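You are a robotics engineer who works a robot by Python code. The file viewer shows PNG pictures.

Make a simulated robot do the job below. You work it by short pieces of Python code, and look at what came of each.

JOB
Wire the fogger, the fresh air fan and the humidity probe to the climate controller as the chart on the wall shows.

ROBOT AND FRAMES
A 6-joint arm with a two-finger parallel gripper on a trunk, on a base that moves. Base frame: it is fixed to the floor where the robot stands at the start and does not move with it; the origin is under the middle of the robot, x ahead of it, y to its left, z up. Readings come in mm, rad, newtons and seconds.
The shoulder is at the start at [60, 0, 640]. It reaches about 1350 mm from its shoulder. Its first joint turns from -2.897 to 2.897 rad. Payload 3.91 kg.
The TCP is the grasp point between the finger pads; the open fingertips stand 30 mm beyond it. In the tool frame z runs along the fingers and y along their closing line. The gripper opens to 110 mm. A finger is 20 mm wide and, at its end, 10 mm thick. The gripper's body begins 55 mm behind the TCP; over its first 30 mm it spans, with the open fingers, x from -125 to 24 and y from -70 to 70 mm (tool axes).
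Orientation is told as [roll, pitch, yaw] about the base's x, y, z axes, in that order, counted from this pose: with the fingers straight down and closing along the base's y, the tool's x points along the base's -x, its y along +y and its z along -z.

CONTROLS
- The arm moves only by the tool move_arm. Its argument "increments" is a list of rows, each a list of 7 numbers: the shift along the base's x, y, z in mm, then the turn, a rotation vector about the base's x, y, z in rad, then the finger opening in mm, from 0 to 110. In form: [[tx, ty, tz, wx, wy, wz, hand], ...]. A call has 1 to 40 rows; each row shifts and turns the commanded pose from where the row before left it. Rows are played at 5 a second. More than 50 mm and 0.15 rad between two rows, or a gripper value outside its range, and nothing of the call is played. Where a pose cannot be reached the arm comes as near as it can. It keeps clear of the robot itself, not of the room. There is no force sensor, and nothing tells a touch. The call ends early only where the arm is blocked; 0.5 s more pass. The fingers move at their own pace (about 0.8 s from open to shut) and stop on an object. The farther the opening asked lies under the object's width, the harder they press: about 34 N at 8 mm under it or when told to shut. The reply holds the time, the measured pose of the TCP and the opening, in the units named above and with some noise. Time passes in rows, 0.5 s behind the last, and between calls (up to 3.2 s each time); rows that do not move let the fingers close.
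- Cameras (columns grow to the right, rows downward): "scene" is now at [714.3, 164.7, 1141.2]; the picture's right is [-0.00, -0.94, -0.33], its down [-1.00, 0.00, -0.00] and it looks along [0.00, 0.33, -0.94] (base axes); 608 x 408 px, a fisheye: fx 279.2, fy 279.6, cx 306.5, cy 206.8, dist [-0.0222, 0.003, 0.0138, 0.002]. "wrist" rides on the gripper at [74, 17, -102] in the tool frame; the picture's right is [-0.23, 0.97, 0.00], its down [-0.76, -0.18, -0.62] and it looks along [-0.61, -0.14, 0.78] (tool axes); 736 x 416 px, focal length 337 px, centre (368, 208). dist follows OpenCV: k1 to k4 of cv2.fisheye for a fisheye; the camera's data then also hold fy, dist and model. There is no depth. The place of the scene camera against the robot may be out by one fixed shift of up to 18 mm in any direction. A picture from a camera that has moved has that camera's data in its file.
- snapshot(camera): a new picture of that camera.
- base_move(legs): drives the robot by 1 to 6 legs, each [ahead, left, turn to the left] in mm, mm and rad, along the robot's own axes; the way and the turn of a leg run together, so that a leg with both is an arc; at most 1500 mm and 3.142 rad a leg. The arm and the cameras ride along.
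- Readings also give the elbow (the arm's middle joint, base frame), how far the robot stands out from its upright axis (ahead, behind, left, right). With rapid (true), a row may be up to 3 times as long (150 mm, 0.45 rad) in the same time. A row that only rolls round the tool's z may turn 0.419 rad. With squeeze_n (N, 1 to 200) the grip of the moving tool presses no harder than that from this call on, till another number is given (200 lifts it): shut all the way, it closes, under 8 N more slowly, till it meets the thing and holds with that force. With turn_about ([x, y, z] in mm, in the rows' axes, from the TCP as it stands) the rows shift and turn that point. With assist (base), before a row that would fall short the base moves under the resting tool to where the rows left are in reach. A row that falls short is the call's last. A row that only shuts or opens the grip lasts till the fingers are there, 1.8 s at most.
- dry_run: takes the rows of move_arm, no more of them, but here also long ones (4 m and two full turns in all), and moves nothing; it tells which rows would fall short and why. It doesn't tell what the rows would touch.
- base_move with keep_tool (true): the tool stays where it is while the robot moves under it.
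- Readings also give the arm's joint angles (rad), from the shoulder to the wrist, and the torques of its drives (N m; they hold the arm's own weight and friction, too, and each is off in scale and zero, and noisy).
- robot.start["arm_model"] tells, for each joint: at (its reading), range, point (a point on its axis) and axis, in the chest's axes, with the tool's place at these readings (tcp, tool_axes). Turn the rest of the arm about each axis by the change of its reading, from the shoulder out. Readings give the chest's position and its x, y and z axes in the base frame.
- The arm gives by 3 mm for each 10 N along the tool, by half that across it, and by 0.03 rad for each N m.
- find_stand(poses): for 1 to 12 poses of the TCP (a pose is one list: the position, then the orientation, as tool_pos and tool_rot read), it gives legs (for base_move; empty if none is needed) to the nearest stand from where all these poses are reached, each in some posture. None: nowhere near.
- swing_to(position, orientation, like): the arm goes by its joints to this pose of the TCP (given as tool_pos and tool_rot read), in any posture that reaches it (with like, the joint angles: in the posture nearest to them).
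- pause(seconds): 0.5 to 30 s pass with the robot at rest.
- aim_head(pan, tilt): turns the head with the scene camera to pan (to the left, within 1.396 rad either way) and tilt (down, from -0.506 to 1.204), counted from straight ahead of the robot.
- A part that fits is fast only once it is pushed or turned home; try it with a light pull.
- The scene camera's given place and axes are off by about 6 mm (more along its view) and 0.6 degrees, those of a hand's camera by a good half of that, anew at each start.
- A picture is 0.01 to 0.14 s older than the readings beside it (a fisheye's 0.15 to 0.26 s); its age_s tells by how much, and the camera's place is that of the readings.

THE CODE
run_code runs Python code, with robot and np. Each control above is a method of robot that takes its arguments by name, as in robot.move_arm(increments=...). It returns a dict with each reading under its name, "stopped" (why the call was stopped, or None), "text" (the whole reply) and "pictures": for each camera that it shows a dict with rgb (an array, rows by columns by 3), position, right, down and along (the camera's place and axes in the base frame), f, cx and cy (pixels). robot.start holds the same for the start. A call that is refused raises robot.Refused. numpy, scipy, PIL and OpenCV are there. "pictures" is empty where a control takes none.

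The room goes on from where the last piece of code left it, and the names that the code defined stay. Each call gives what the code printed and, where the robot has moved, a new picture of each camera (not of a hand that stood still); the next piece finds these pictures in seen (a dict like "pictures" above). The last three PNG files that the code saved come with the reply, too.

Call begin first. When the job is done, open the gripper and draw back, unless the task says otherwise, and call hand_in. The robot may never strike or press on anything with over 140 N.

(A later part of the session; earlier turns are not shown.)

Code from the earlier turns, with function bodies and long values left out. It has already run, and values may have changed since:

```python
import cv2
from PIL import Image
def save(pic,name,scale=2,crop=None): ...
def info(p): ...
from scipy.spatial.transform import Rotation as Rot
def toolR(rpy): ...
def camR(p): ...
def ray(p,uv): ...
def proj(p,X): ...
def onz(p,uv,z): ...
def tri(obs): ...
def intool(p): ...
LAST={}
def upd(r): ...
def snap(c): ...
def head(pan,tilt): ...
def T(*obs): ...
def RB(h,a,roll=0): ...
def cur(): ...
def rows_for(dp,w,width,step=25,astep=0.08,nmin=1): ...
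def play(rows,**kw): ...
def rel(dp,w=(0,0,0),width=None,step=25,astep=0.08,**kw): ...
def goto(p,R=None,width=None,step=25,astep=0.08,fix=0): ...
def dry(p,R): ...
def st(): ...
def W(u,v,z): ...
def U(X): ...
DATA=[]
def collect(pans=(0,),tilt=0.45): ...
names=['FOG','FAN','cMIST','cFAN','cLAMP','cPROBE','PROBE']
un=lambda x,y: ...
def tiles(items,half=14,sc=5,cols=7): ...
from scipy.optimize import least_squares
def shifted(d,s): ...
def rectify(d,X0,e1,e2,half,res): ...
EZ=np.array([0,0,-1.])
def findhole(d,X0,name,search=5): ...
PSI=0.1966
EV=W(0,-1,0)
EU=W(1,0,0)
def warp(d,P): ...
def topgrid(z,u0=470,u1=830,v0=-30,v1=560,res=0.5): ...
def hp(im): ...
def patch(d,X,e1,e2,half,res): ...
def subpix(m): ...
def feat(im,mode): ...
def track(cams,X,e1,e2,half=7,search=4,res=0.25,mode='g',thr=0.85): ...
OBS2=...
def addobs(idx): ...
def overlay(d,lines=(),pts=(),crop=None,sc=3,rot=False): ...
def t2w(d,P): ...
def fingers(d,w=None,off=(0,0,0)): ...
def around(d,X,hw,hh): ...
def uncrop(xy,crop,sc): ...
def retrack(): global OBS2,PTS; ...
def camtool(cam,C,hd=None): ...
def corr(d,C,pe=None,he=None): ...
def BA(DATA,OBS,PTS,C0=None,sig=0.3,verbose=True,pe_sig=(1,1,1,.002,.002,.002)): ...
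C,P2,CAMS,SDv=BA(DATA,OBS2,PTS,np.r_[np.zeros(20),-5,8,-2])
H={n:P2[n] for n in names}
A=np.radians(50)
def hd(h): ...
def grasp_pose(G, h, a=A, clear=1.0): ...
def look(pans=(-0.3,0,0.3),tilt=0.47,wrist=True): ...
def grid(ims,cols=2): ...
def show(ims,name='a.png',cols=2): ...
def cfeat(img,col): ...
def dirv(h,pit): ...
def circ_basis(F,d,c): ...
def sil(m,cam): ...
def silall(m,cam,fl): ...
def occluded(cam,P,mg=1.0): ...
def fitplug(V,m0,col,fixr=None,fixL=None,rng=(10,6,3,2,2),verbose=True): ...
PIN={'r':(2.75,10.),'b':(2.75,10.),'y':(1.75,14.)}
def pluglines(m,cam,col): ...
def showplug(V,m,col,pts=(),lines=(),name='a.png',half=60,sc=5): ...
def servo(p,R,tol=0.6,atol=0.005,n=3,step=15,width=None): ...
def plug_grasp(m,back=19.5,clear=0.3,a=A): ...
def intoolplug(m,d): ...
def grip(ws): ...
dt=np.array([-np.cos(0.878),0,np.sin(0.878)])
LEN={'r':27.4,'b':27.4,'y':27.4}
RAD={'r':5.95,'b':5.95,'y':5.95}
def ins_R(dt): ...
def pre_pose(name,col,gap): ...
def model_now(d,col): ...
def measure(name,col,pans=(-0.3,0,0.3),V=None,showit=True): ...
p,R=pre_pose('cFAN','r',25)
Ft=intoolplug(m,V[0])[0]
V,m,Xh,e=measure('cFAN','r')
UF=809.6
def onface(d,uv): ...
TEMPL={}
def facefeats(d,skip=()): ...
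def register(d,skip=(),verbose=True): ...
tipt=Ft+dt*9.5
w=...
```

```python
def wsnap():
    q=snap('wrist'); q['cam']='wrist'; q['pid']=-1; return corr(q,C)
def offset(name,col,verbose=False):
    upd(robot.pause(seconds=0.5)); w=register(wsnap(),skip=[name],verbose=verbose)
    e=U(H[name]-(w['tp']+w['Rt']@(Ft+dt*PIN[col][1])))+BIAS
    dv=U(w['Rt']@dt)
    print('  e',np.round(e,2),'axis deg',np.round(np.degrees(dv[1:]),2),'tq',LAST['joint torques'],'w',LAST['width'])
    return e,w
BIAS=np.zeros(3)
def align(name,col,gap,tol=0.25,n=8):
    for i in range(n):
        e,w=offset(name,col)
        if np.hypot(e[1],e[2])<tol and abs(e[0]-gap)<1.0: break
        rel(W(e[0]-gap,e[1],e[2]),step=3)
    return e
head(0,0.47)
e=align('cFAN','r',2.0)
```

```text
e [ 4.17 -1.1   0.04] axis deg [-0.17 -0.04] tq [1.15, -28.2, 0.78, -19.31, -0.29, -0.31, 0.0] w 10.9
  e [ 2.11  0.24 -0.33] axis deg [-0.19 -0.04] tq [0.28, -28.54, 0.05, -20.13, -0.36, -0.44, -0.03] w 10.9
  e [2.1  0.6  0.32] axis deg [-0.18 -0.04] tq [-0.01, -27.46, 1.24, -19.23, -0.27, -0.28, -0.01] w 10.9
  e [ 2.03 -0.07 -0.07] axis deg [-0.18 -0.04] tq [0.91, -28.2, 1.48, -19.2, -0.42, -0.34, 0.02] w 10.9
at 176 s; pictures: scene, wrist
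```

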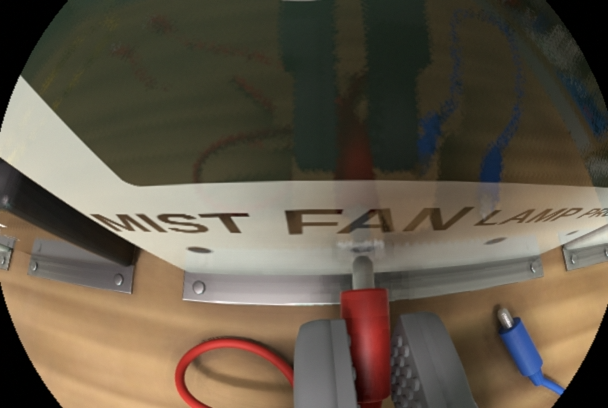

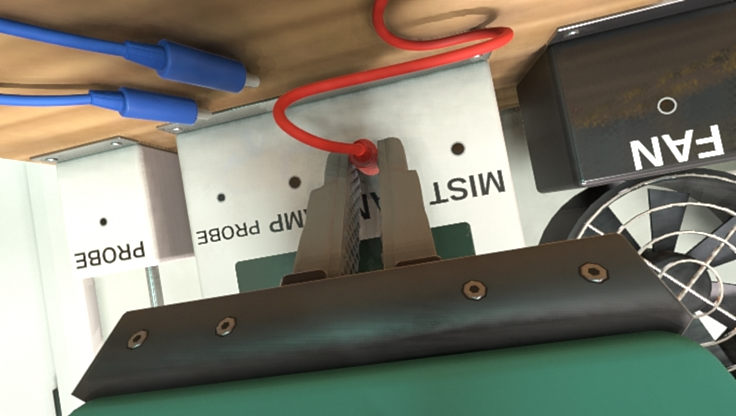

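```python
AM=robot.start['arm_model']
def jac():
    q=np.array(LAST['joint angles'])-np.array(AM['at']); Rm=np.eye(3); t=np.zeros(3); ax=[];pt_=[]
    for j in range(7):
        a=np.array(AM['axis'][j],float); p_=np.array(AM['point'][j],float)
        ax.append(Rm@a); pt_.append(Rm@p_+t)
        if np.linalg.norm(a)>0:
            Q=Rot.from_rotvec(a/np.linalg.norm(a)*q[j]).as_matrix(); t=t+Rm@(p_-Q@p_); Rm=Rm@Q
    tip=Rm@np.array(AM['tcp'])+t+toolR(LAST['tool_rot'])@Ft
    return np.array([np.cross(ax[j],tip-pt_[j])/1000 for j in range(7)])
def torq(n=2):
    T_=[]
    for i in range(n): upd(robot.pause(seconds=0.5)); T_.append(LAST['joint torques'])
    return np.mean(T_,0)
def force(t0,t1=None):
    t1=np.array(LAST['joint torques']) if t1 is None else t1
    wt=1/np.array([.8,.8,1e9,.5,.12,.12,.08]); return U(np.linalg.lstsq(jac()*wt[:,None],(t1-t0)*wt,rcond=None)[0])
T0=torq(); ims=[]
for i in range(5):
    rel(W(2,0,0),step=1); e,w=offset('cFAN','r'); F_=force(T0); print('   F',np.round(F_,1))
    ims.append(overlay(corr(dict(snap('scene'),cam='scene'),C),crop=(290,220,440,360),sc=3))
    if np.linalg.norm(F_)>15: break
show(ims,cols=3)
```

```text
e [-0.54  0.19  0.26] axis deg [-0.12 -0.14] tq [0.82, -29.54, 0.3, -19.53, -0.46, -0.71, -0.04] w 10.9
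   F [0.7 0.4 0.8]
  e [-1.7   0.19  0.31] axis deg [-0.1  -0.09] tq [2.48, -26.77, 1.55, -19.81, -0.43, -0.4, 0.08] w 10.9
   F [ 4.6 -1.1 -1.3]
  e [-2.48  0.15  0.25] axis deg [-0.27 -0.33] tq [0.73, -27.36, 0.53, -21.81, -0.62, -0.99, 0.11] w 10.9
   F [6.  0.6 0.4]
  e [-3.51  0.18  0.26] axis deg [-0.16 -0.33] tq [2.57, -28.73, 1.26, -21.91, -0.68, -0.96, 0.02] w 10.9
   F [ 6.  -0.3  1.4]
  e [-4.69  0.2   0.27] axis deg [ 0.08 -0.6 ] tq [5.15, -28.12, 0.86, -24.2, -0.89, -0.79, -0.02] w 10.9
   F [10.5 -2.7  2.1]
at 183 s; pictures: scene, wrist, a.png
```

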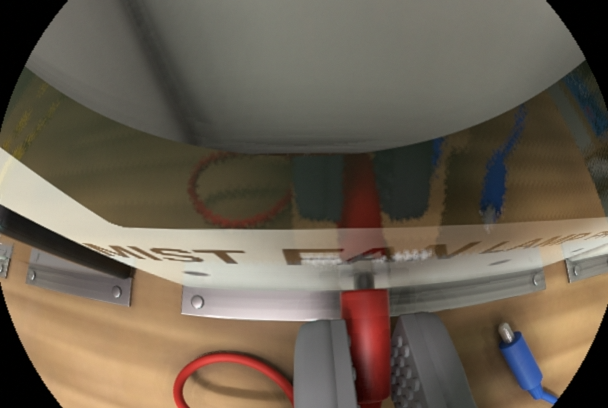

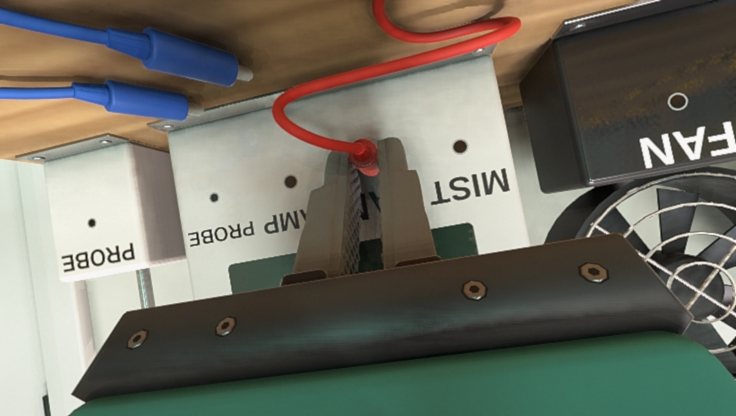

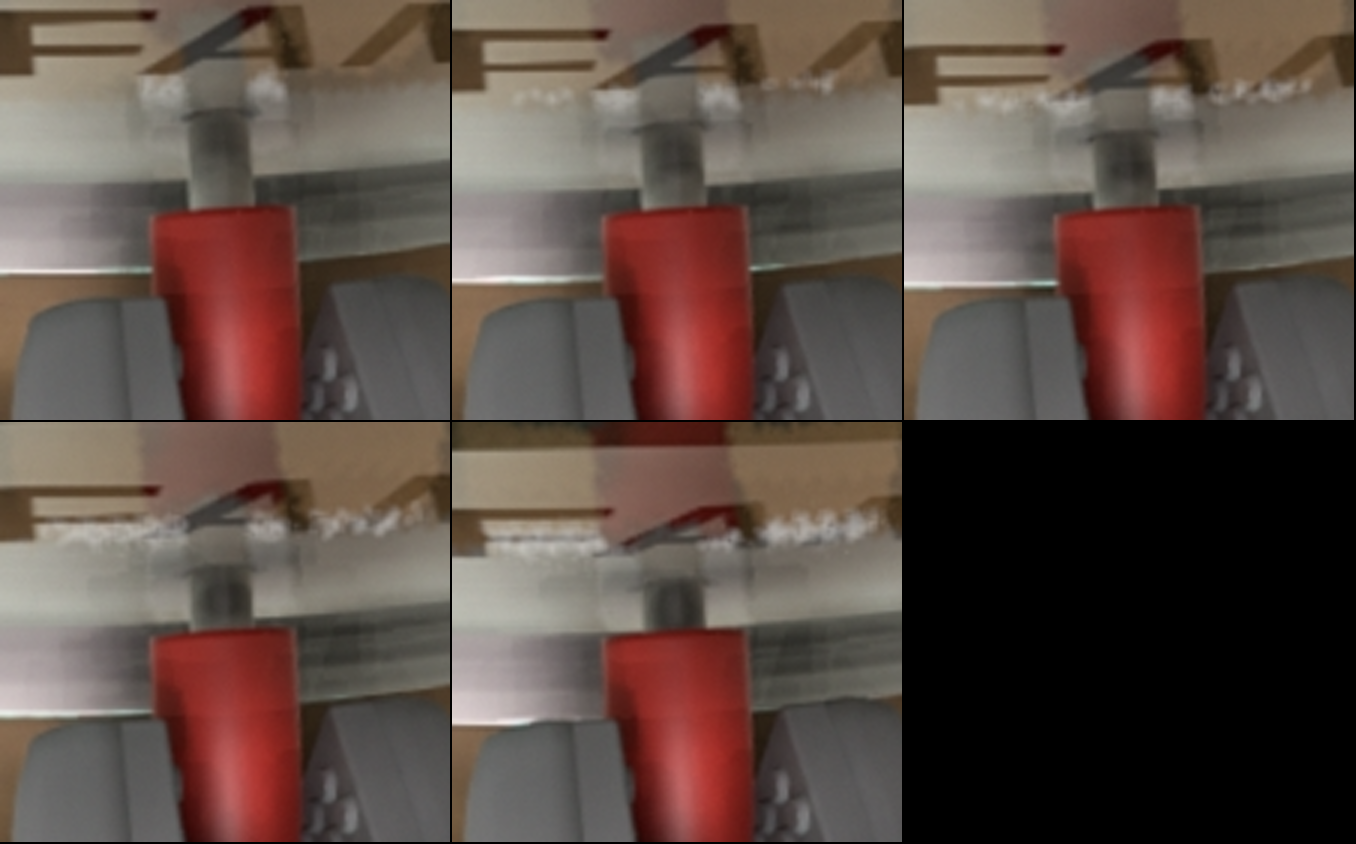

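```python
ims=[]
for i in range(6):
    rel(W(1.5,0,0),step=1); e,w=offset('cFAN','r'); F_=force(T0); print('   F',np.round(F_,1))
    ims.append(overlay(corr(dict(snap('scene'),cam='scene'),C),crop=(290,220,440,360),sc=3))
    if np.linalg.norm(F_)>26 or e[0]<-9.9: break
show(ims,cols=3)
```

```text
e [-5.17  0.19  0.27] axis deg [-0.05 -0.56] tq [3.78, -26.75, 0.88, -24.58, -1.13, -1.11, 0.03] w 10.9
   F [12.9 -1.6  1.4]
  e [-8.33  0.2   0.2 ] axis deg [ 0.11 -0.44] tq [4.65, -28.08, 1.48, -23.02, -0.98, -0.53, -0.05] w 10.9
   F [ 9.1 -3.2  1.6]
  e [-9.19  0.19  0.25] axis deg [-0.07 -0.65] tq [3.0, -27.09, 0.53, -24.28, -1.05, -0.87, 0.05] w 10.9
   F [10.9 -1.9  1.7]
  e [-9.27  0.19  0.22] axis deg [-0.07 -0.54] tq [3.86, -25.34, 0.37, -23.0, -0.98, -0.97, 0.11] w 10.9
   F [12.8 -1.5 -0.6]
  e [-9.27  0.2   0.25] axis deg [-0.12 -0.95] tq [4.23, -26.31, 0.5, -25.76, -1.4, -2.05, 0.0] w 10.9
   F [17.7  0.3  1.5]
  e [-9.26  0.21  0.26] axis deg [-0.1  -1.12] tq [5.22, -26.32, 0.58, -28.19, -1.48, -2.52, 0.06] w 10.9
   F [21.3  0.6  2.7]
at 189 s; pictures: scene, wrist, a.png
```

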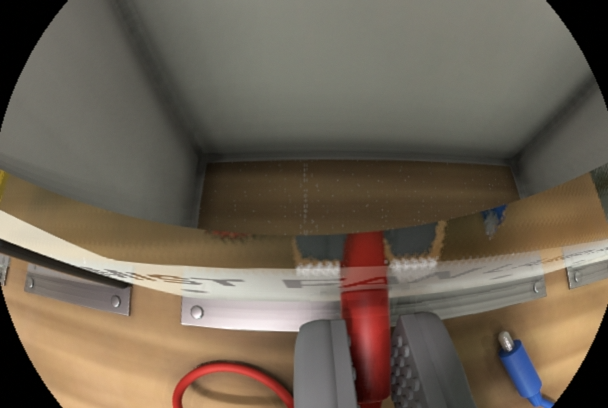

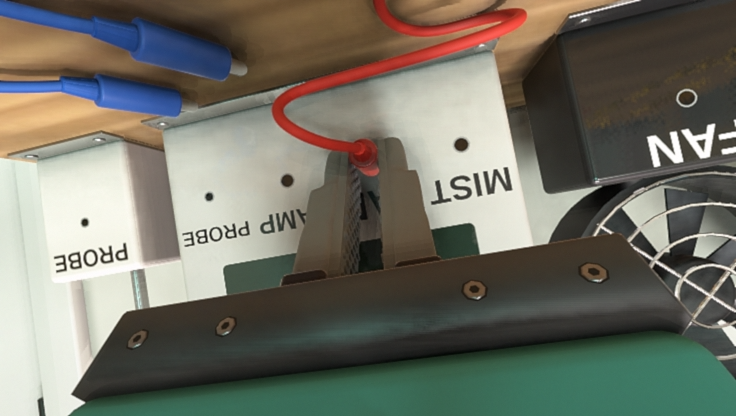

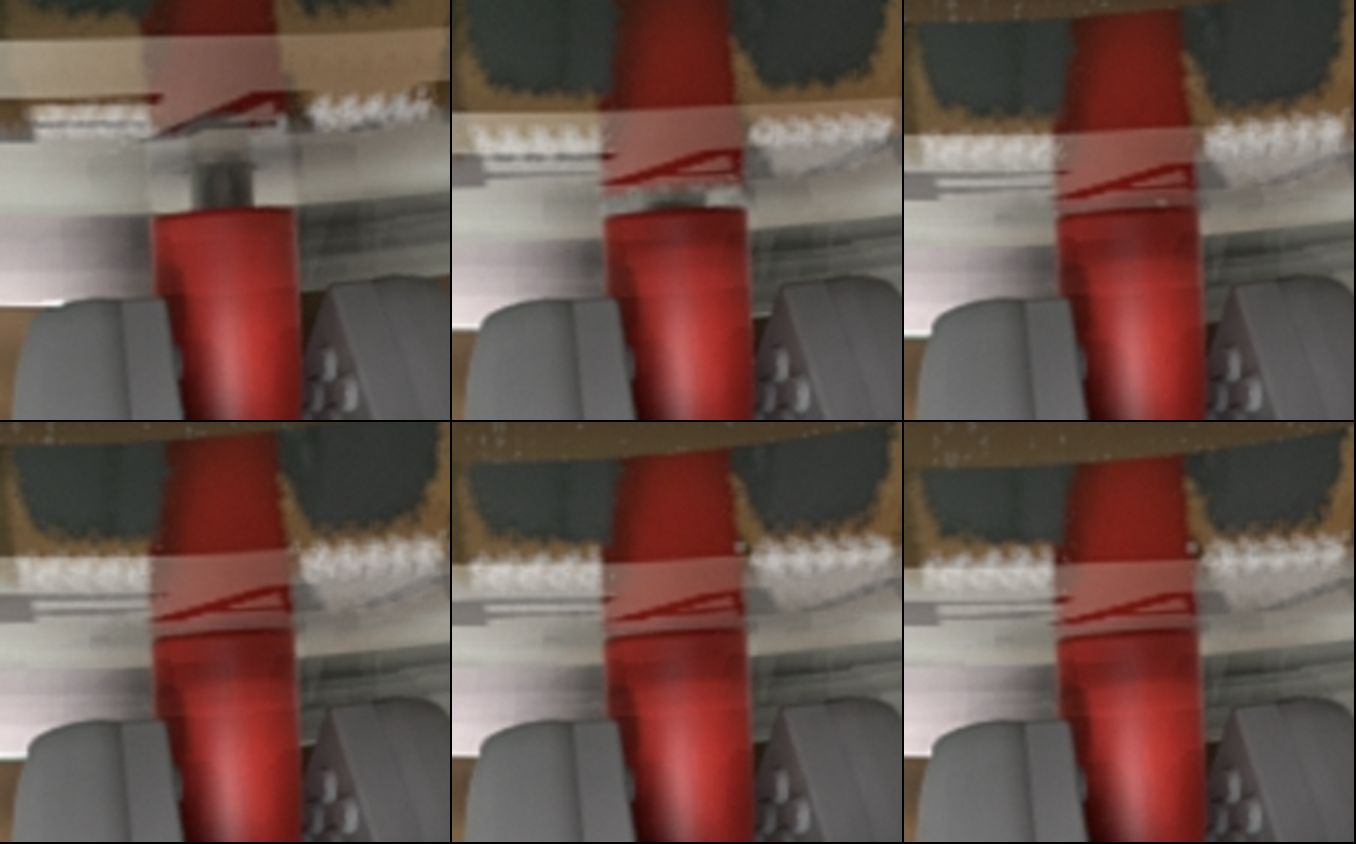

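```python
rel(W(-4,0,0),step=1); e,w=offset('cFAN','r'); F_=force(T0); print('   F',np.round(F_,1))
for i in range(5):
    rel(W(-1.5,0,0),step=1); e,w=offset('cFAN','r'); F_=force(T0,torq()); print('   F',np.round(F_,1))
    if F_[0]<-3 or e[0]>-8.9: break
```

```text
e [-9.32  0.19  0.19] axis deg [-0.06 -0.55] tq [3.81, -25.85, 1.36, -22.61, -0.89, -1.21, 0.06] w 10.9
   F [12.1 -0.5 -0.6]
  e [-9.31  0.18  0.17] axis deg [-0.09 -0.38] tq [2.54, -26.63, 0.88, -21.52, -0.7, -0.76, 0.06] w 10.9
   F [ 8.7 -0.4 -1.3]
  e [-9.22  0.18  0.18] axis deg [-0.07 -0.42] tq [1.06, -29.45, 0.38, -20.86, -0.55, -0.4, 0.03] w 10.9
   F [ 2.2 -1.1  1.7]
  e [-9.28  0.18  0.14] axis deg [-0.03 -0.03] tq [0.62, -30.55, 0.85, -19.83, -0.46, 0.02, -0.02] w 10.9
   F [-1.8 -1.4  1.9]
  e [-9.23  0.18  0.11] axis deg [-0.03  0.09] tq [0.4, -31.44, 0.83, -17.87, -0.2, 0.12, -0.08] w 10.9
   F [-6.7 -1.8  1.7]
at 200 s; pictures: scene, wrist
```

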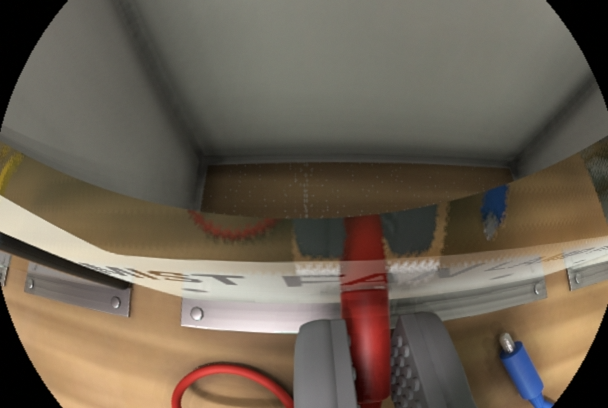

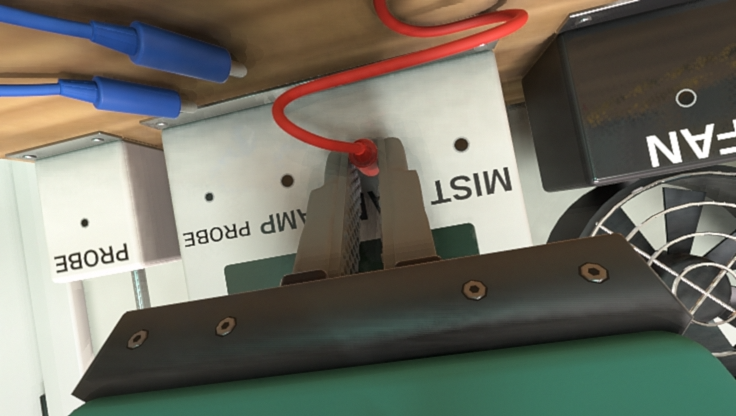

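```python
rel(W(3,0,0),step=1); e,w=offset('cFAN','r'); print(np.round(force(T0),1))
def release():
    grip([9,12,16,20,24,24])
    rel(W(-8,0,22),step=6); rel(W(-35,0,40),step=12)
release()
a=snap('scene')
goto(W(640,300,1000),RB(PSI,np.radians(35)),step=20,width=40); st()
def topview(d,z=826,name='a.png',u0=460,u1=830):
    im,_=warp(d,topgrid(z,u0,u1,-30,560,0.5))
    for u in range(500,830,50): cv2.putText(im,str(u),(0,int((u1-u)*2)+4),0,0.45,(255,255,255),1); cv2.line(im,(35,int((u1-u)*2)),(45,int((u1-u)*2)),(255,255,255))
    for v in range(0,560,50): cv2.putText(im,str(v),(int((560-v)*2)-12,im.shape[0]-14),0,0.45,(255,255,255),1); cv2.line(im,(int((560-v)*2),im.shape[0]-10),(int((560-v)*2),im.shape[0]),(255,255,255))
    Image.fromarray(im).save(name)
V=look((0,),tilt=0.4); topview(V[0]); Image.fromarray(a['rgb']).resize((1216,816),Image.LANCZOS).save('b.png')
```

```text
e [-9.23  0.19  0.15] axis deg [-0.13 -0.32] tq [3.16, -28.95, 0.67, -21.79, -0.55, -0.75, 0.04] w 10.9
[ 5.1 -1.1  1.4]
{'time': 209.0, 'tool_pos': [569.0, 419.1, 1001.4], 'tool_rot': [-0.003, -0.612, 0.195], 'width': 40.1, 'joint angles': [-0.792, -0.061, 0.0, 1.833, -0.435, 0.892, 0.792], 'head pan, tilt': [0.0, 0.468]}
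at 211 s; pictures: scene, wrist, a.png, b.png
```

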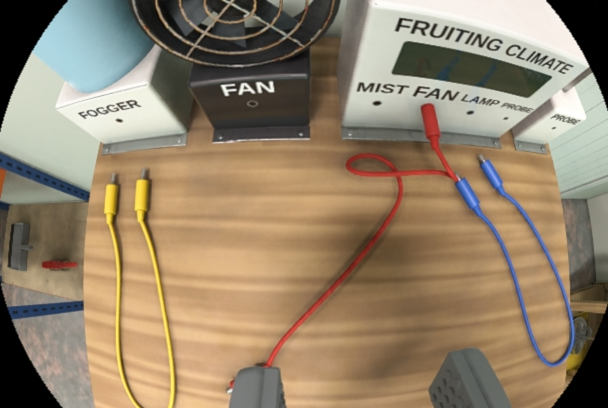

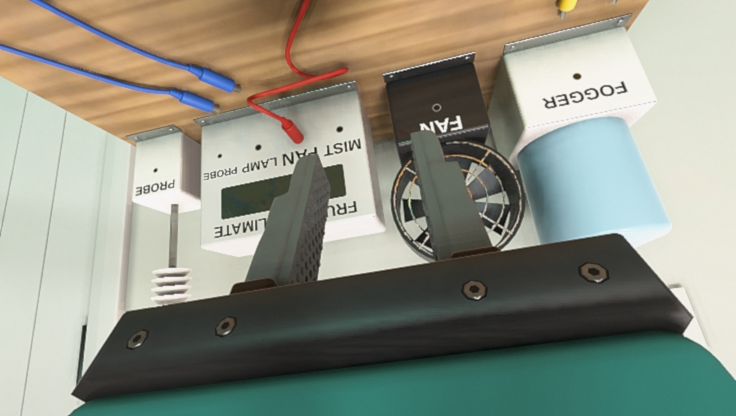

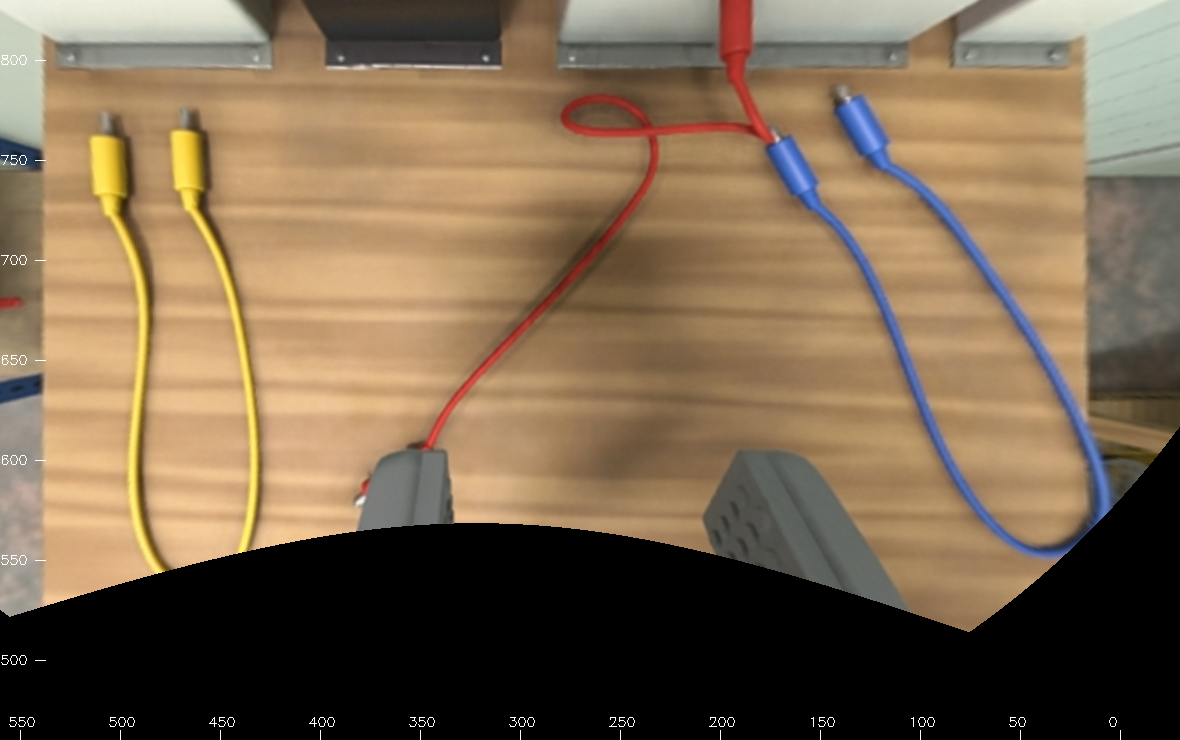

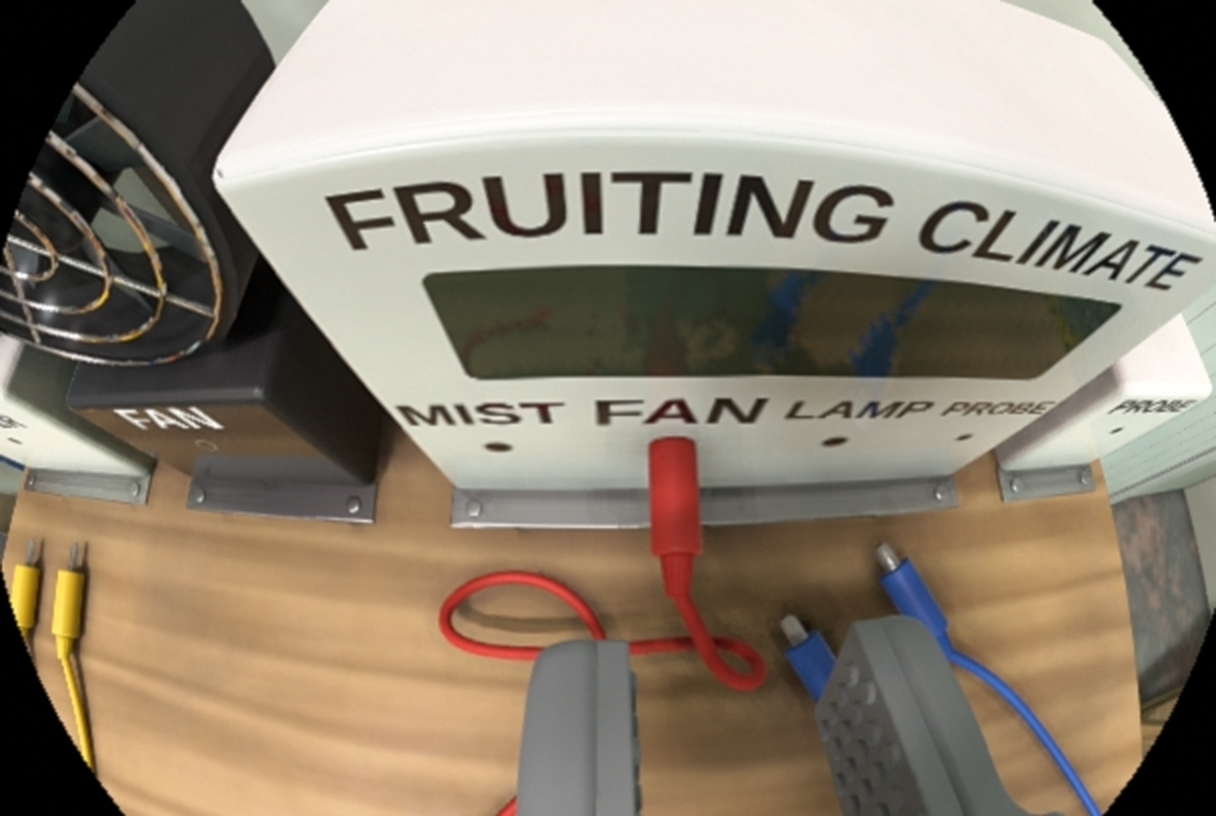

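```python
def hover(m,col,up=45,backoff=10,width=32,fixL=None,step=15):
    p,R=plug_grasp(m)
    r=goto(p+[0,0,up]-backoff*hd(m[3]),R,step=step,width=width)
    V=look(); m2=fitplug(V[:3],m,col,fixL=fixL,rng=(14,10,6,3,2,2)); showplug(V,m2,col); return V,m2
hR=PSI+np.radians(126)
m=np.r_[W(584,375,826.3),hR,0,5.95,27.4]
head(0,0.47)
goto(W(610,320,980),RB(PSI+1.1,A),width=32,step=20)
p,R=plug_grasp(m); goto(p+[0,0,110],R,step=20); st()
V,m=hover(m,'r',fixL=27.4); st()
```

```text
{'time': 219.5, 'tool_pos': [526.1, 455.8, 956.9], 'tool_rot': [-0.007, -0.873, 2.396], 'width': 32.3, 'joint angles': [-0.543, 0.157, 0.0, 1.73, 0.829, 1.566, -1.993], 'head pan, tilt': [0.0, 0.469]}
plug F(uvz) [583.45 374.5  826.06] head deg 126.53 pitch 0.13 r 5.84 L 27.40 med res 0.10 [33, 41, 35]
{'time': 227.2, 'tool_pos': [533.1, 450.0, 892.9], 'tool_rot': [0.011, -0.874, 2.391], 'width': 32.3, 'joint angles': [-0.531, 0.197, 0.0, 1.798, 0.822, 1.513, -2.079], 'head pan, tilt': [0.3, 0.469]}
at 227 s; pictures: scene, wrist, a.png
```

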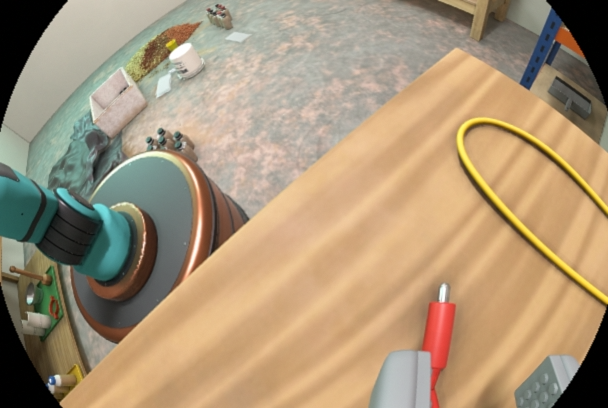

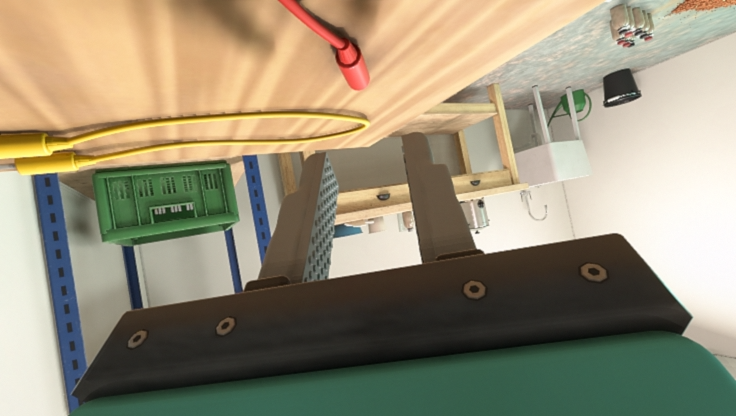

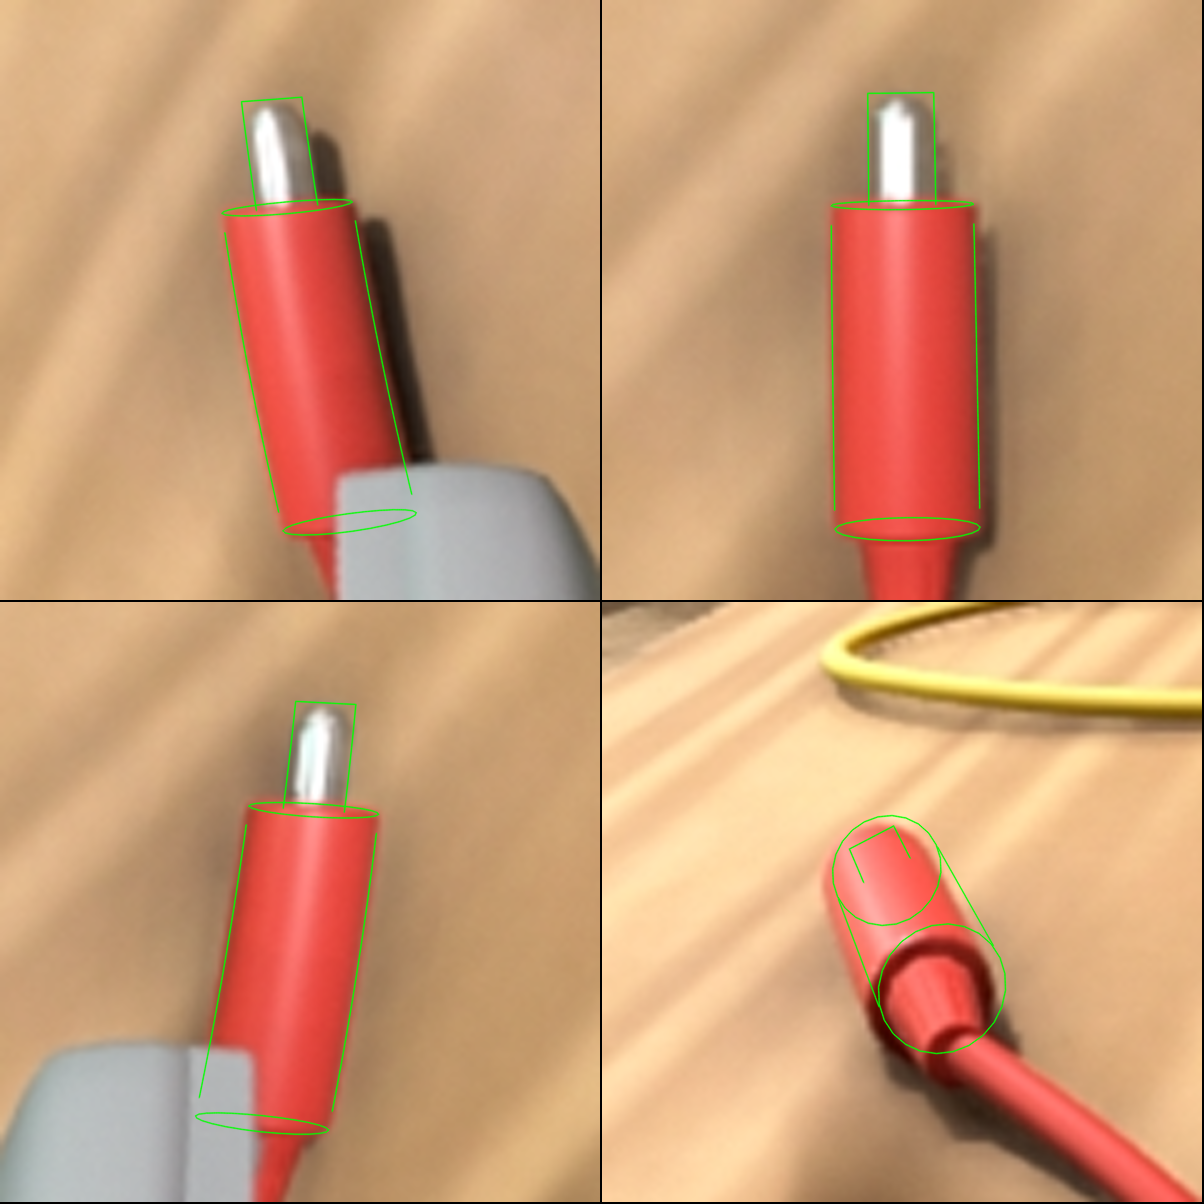

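```python
def descend(m,col,width=26,back=19.5,extra=0.3):
    p,R=plug_grasp(m,back)
    servo(p+[0,0,9],R,width=width,n=2,step=10)
    V=look(); m=fitplug(V[:3],m,col,fixL=LEN[col],rng=(8,4,2,2))
    p2,R2=plug_grasp(m,back); dp=p2-cur()[0]; print('down',np.round(U(dp),2),'dyaw',np.degrees(m[3]-LAST['tool_rot'][2]))
    assert np.linalg.norm(dp[:2])<4 and -13<dp[2]<-5
    head(0,0.47); t0=torq(1)
    rel(dp-[0,0,extra],step=3); t1=torq(1); print('F',np.round(force(t0,t1),1)); st()
    return m
def close_lift(m,col,lift=25):
    global Ft,dt
    grip([20,15,11,6,0,0]); st(); a=LAST['tool_rot'][1]; w0=wsnap()
    dt=np.array([-np.cos(-a),0,np.sin(-a)])
    rel([0,0,lift],step=5); V=look()
    m1=m.copy(); m1[2]+=lift; m1=fitplug(V[:3],m1,col,fixL=LEN[col],rng=(10,6,3,2,2))
    Ft,d2=intoolplug(m1,V[0]); print('Ft',np.round(Ft,2),'dt',np.round(dt,3),np.round(d2,3),'w',LAST['width']); Ft[1]=0
    showplug(V,m1,col)
    show([overlay(x,crop=(318,120,428,190),sc=7,rot=True) for x in (w0,V[-1])],'b.png')
    head(0,0.47)
m=descend(m,'r'); close_lift(m,'r')
```

```text
servo err [-2.9 -0.3  0.7] [-1.7  8.4 -3.9] n 1
plug F(uvz) [584.58 375.32 825.91] head deg 126.13 pitch -0.97 r 5.96 L 27.40 med res 0.19 [25, 30, 25]
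down [-1.59 -0.53 -8.57] dyaw -1.0329506534237107
F [ 0.1 -1.3 -0.9]
{'time': 238.1, 'tool_pos': [525.3, 456.8, 846.9], 'tool_rot': [-0.012, -0.87, 2.417], 'width': 26.0, 'joint angles': [-0.545, 0.22, 0.0, 1.859, 0.833, 1.442, -2.149], 'head pan, tilt': [0.0, 0.469]}
{'time': 240.3, 'tool_pos': [525.9, 456.1, 848.1], 'tool_rot': [-0.006, -0.871, 2.413], 'width': 11.2, 'joint angles': [-0.545, 0.222, 0.0, 1.857, 0.831, 1.445, -2.145], 'head pan, tilt': [0.0, 0.469]}
plug F(uvz) [584.47 374.28 851.3 ] head deg 126.48 pitch -0.46 r 6.02 L 27.40 med res 0.21 [21, 19, 17]
Ft [-7.31 -1.08 40.83] dt [-0.644  0.     0.765] [-0.638 -0.003  0.77 ] w 11.2
at 249 s; pictures: scene, wrist, a.png, b.png
```

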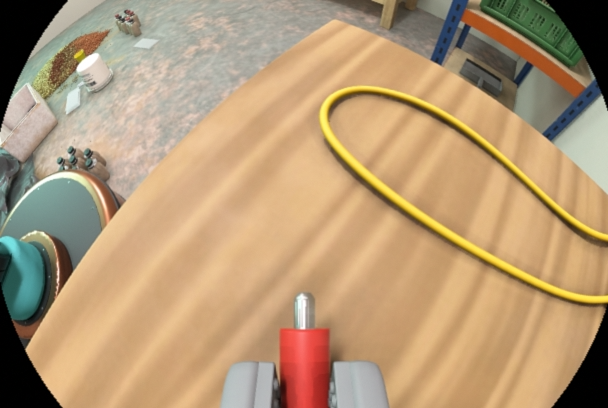

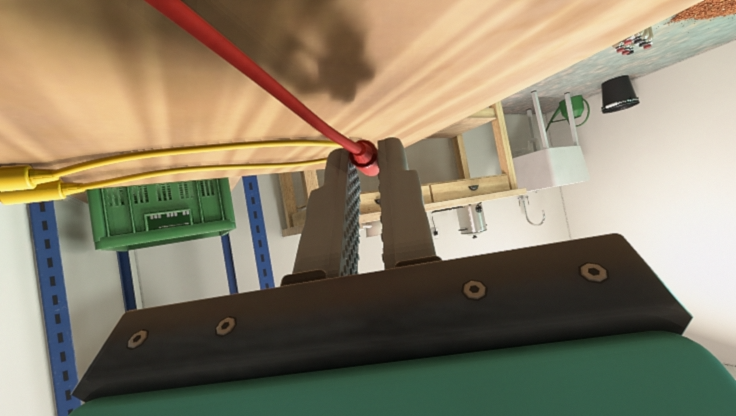

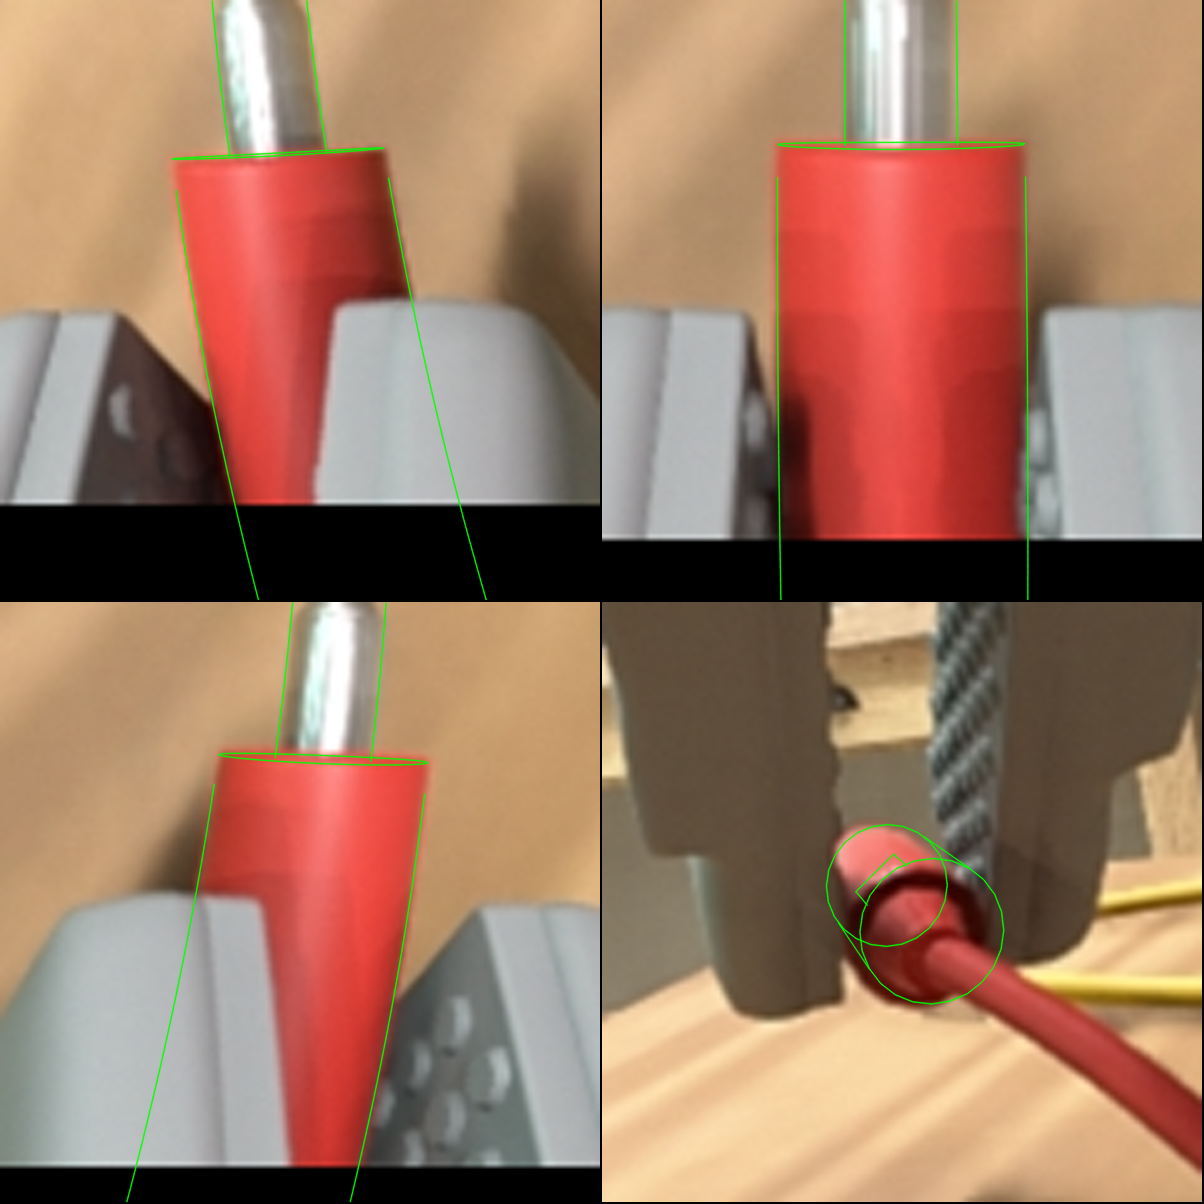

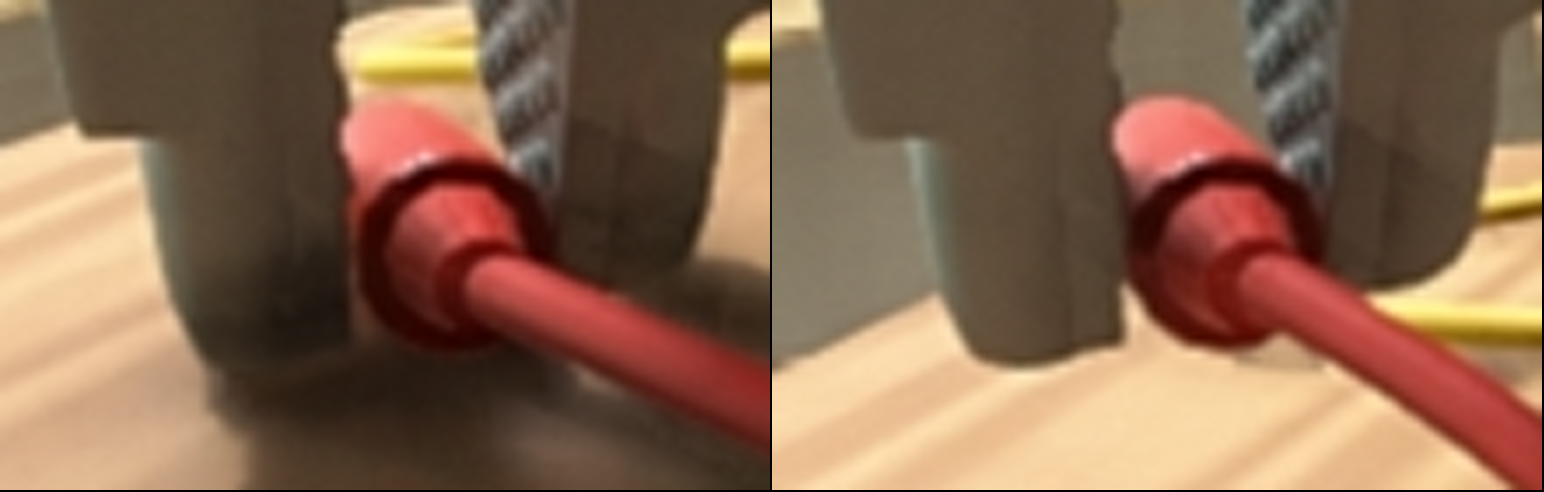

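```python
def sweep(v,z,half,us,idx):
    out=[]
    for u in us:
        ims=[hp(patch(CAMS[i],W(u,v,z),EV,EZ,half,0.5)[0]).ravel() for i in idx]
        out.append(np.corrcoef(ims)[np.triu_indices(len(idx),1)].mean())
    return np.round(out,2)
us=np.arange(798,832,2); print(us)
print(sweep(353,955,35,us,[4,12,16,22,28]))
ims=[patch(CAMS[i],W(812,353,930),EV,EZ,110,0.4)[0] for i in (4,12,16,28)]
show(ims)
```

```text
[798 800 802 804 806 808 810 812 814 816 818 820 822 824 826 828 830]
[ 0.01  0.    0.01  0.02  0.   -0.01 -0.02 -0.02 -0.02  0.02  0.13  0.34
  0.36  0.17  0.03 -0.01  0.  ]
at 249 s; pictures: a.png
```

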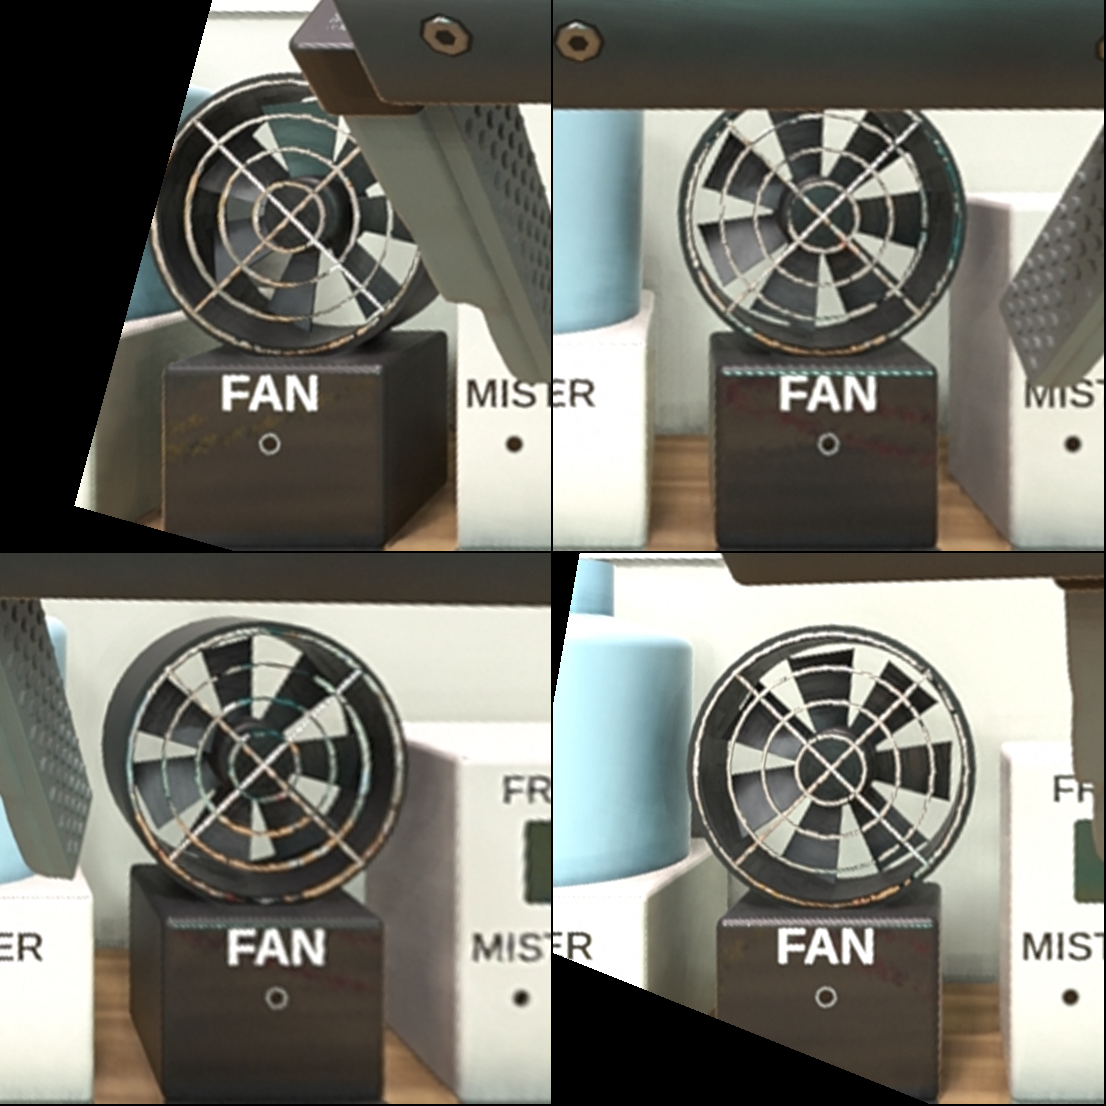

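```python
rel([0,0,50],step=12)
goto(W(610,350,925),RB(PSI+1.05,A),step=15,astep=0.06)
goto(W(670,353,915),RB(PSI,A),step=15,astep=0.06); st()
a=snap('scene'); Image.fromarray(a['rgb']).save('b.png')
def approach(name,col):
    global Ft,BIAS
    BIAS=np.zeros(3)
    p,R=pre_pose(name,col,25)
    goto(p-15*EU+[0,0,10],R,step=12)
    servo(p,R,n=2,step=8); st()
    V,m,Xh,e=measure(name,col)
    Ft=intoolplug(m,V[0])[0]
    w=register(V[-1],skip=[name]); ew=U(H[name]-(w['tp']+w['Rt']@(Ft+dt*PIN[col][1]))); print('wrist-based',np.round(ew,2),'head-based',np.round(e,2))
    return V,m,e,ew
V,m,e,ew=approach('FAN','r')
```

```text
{'time': 259.9, 'tool_pos': [588.5, 476.4, 913.7], 'tool_rot': [0.005, -0.874, 0.196], 'width': 11.2, 'joint angles': [-0.874, 0.024, 0.0, 1.972, -0.963, 0.625, 1.339], 'head pan, tilt': [0.0, 0.469]}
servo err [-0.3 -0.8  0.3] [ 7.7  1.  -2.2] n 1
{'time': 264.2, 'tool_pos': [655.9, 491.9, 884.0], 'tool_rot': [-0.012, -0.872, 0.208], 'width': 11.2, 'joint angles': [-0.81, 0.134, 0.0, 1.897, -0.981, 0.564, 1.319], 'head pan, tilt': [0.0, 0.469]}
plug F(uvz) [775.8  354.31 863.33] head deg 0.04 pitch -0.32 r 5.94 L 27.40 med res 0.14 [17, 20, 19]
hole [809.51 353.33 863.72] vs map [-0.02 -0.22  0.13] [array([-0. , -0.1]), array([0. , 0.1]), array([-0. ,  0.1])] [0.82, 0.79, 0.84]
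hole - tip (u,v,z) [24.21 -0.99  0.42]  expected head 0.13 pitch 0.06 F tool [-7.62  0.09 41.2 ]
reg ['FOG', 'cMIST', 'cLAMP', 'cPROBE', 'f0', 'f1', 'f4', 'f5', 'f6', 'f7', 'f8', 'f9', 'f10', 'f11', 'f19', 'f21', 'f22', 'f23'] res 0.09 [-0.56  0.16  0.35] [-1.   0.2 -2.1]
wrist-based [24.79 -0.84 -0.08] head-based [24.21 -0.99  0.42]
at 270 s; pictures: scene, wrist, b.png, a.png
```

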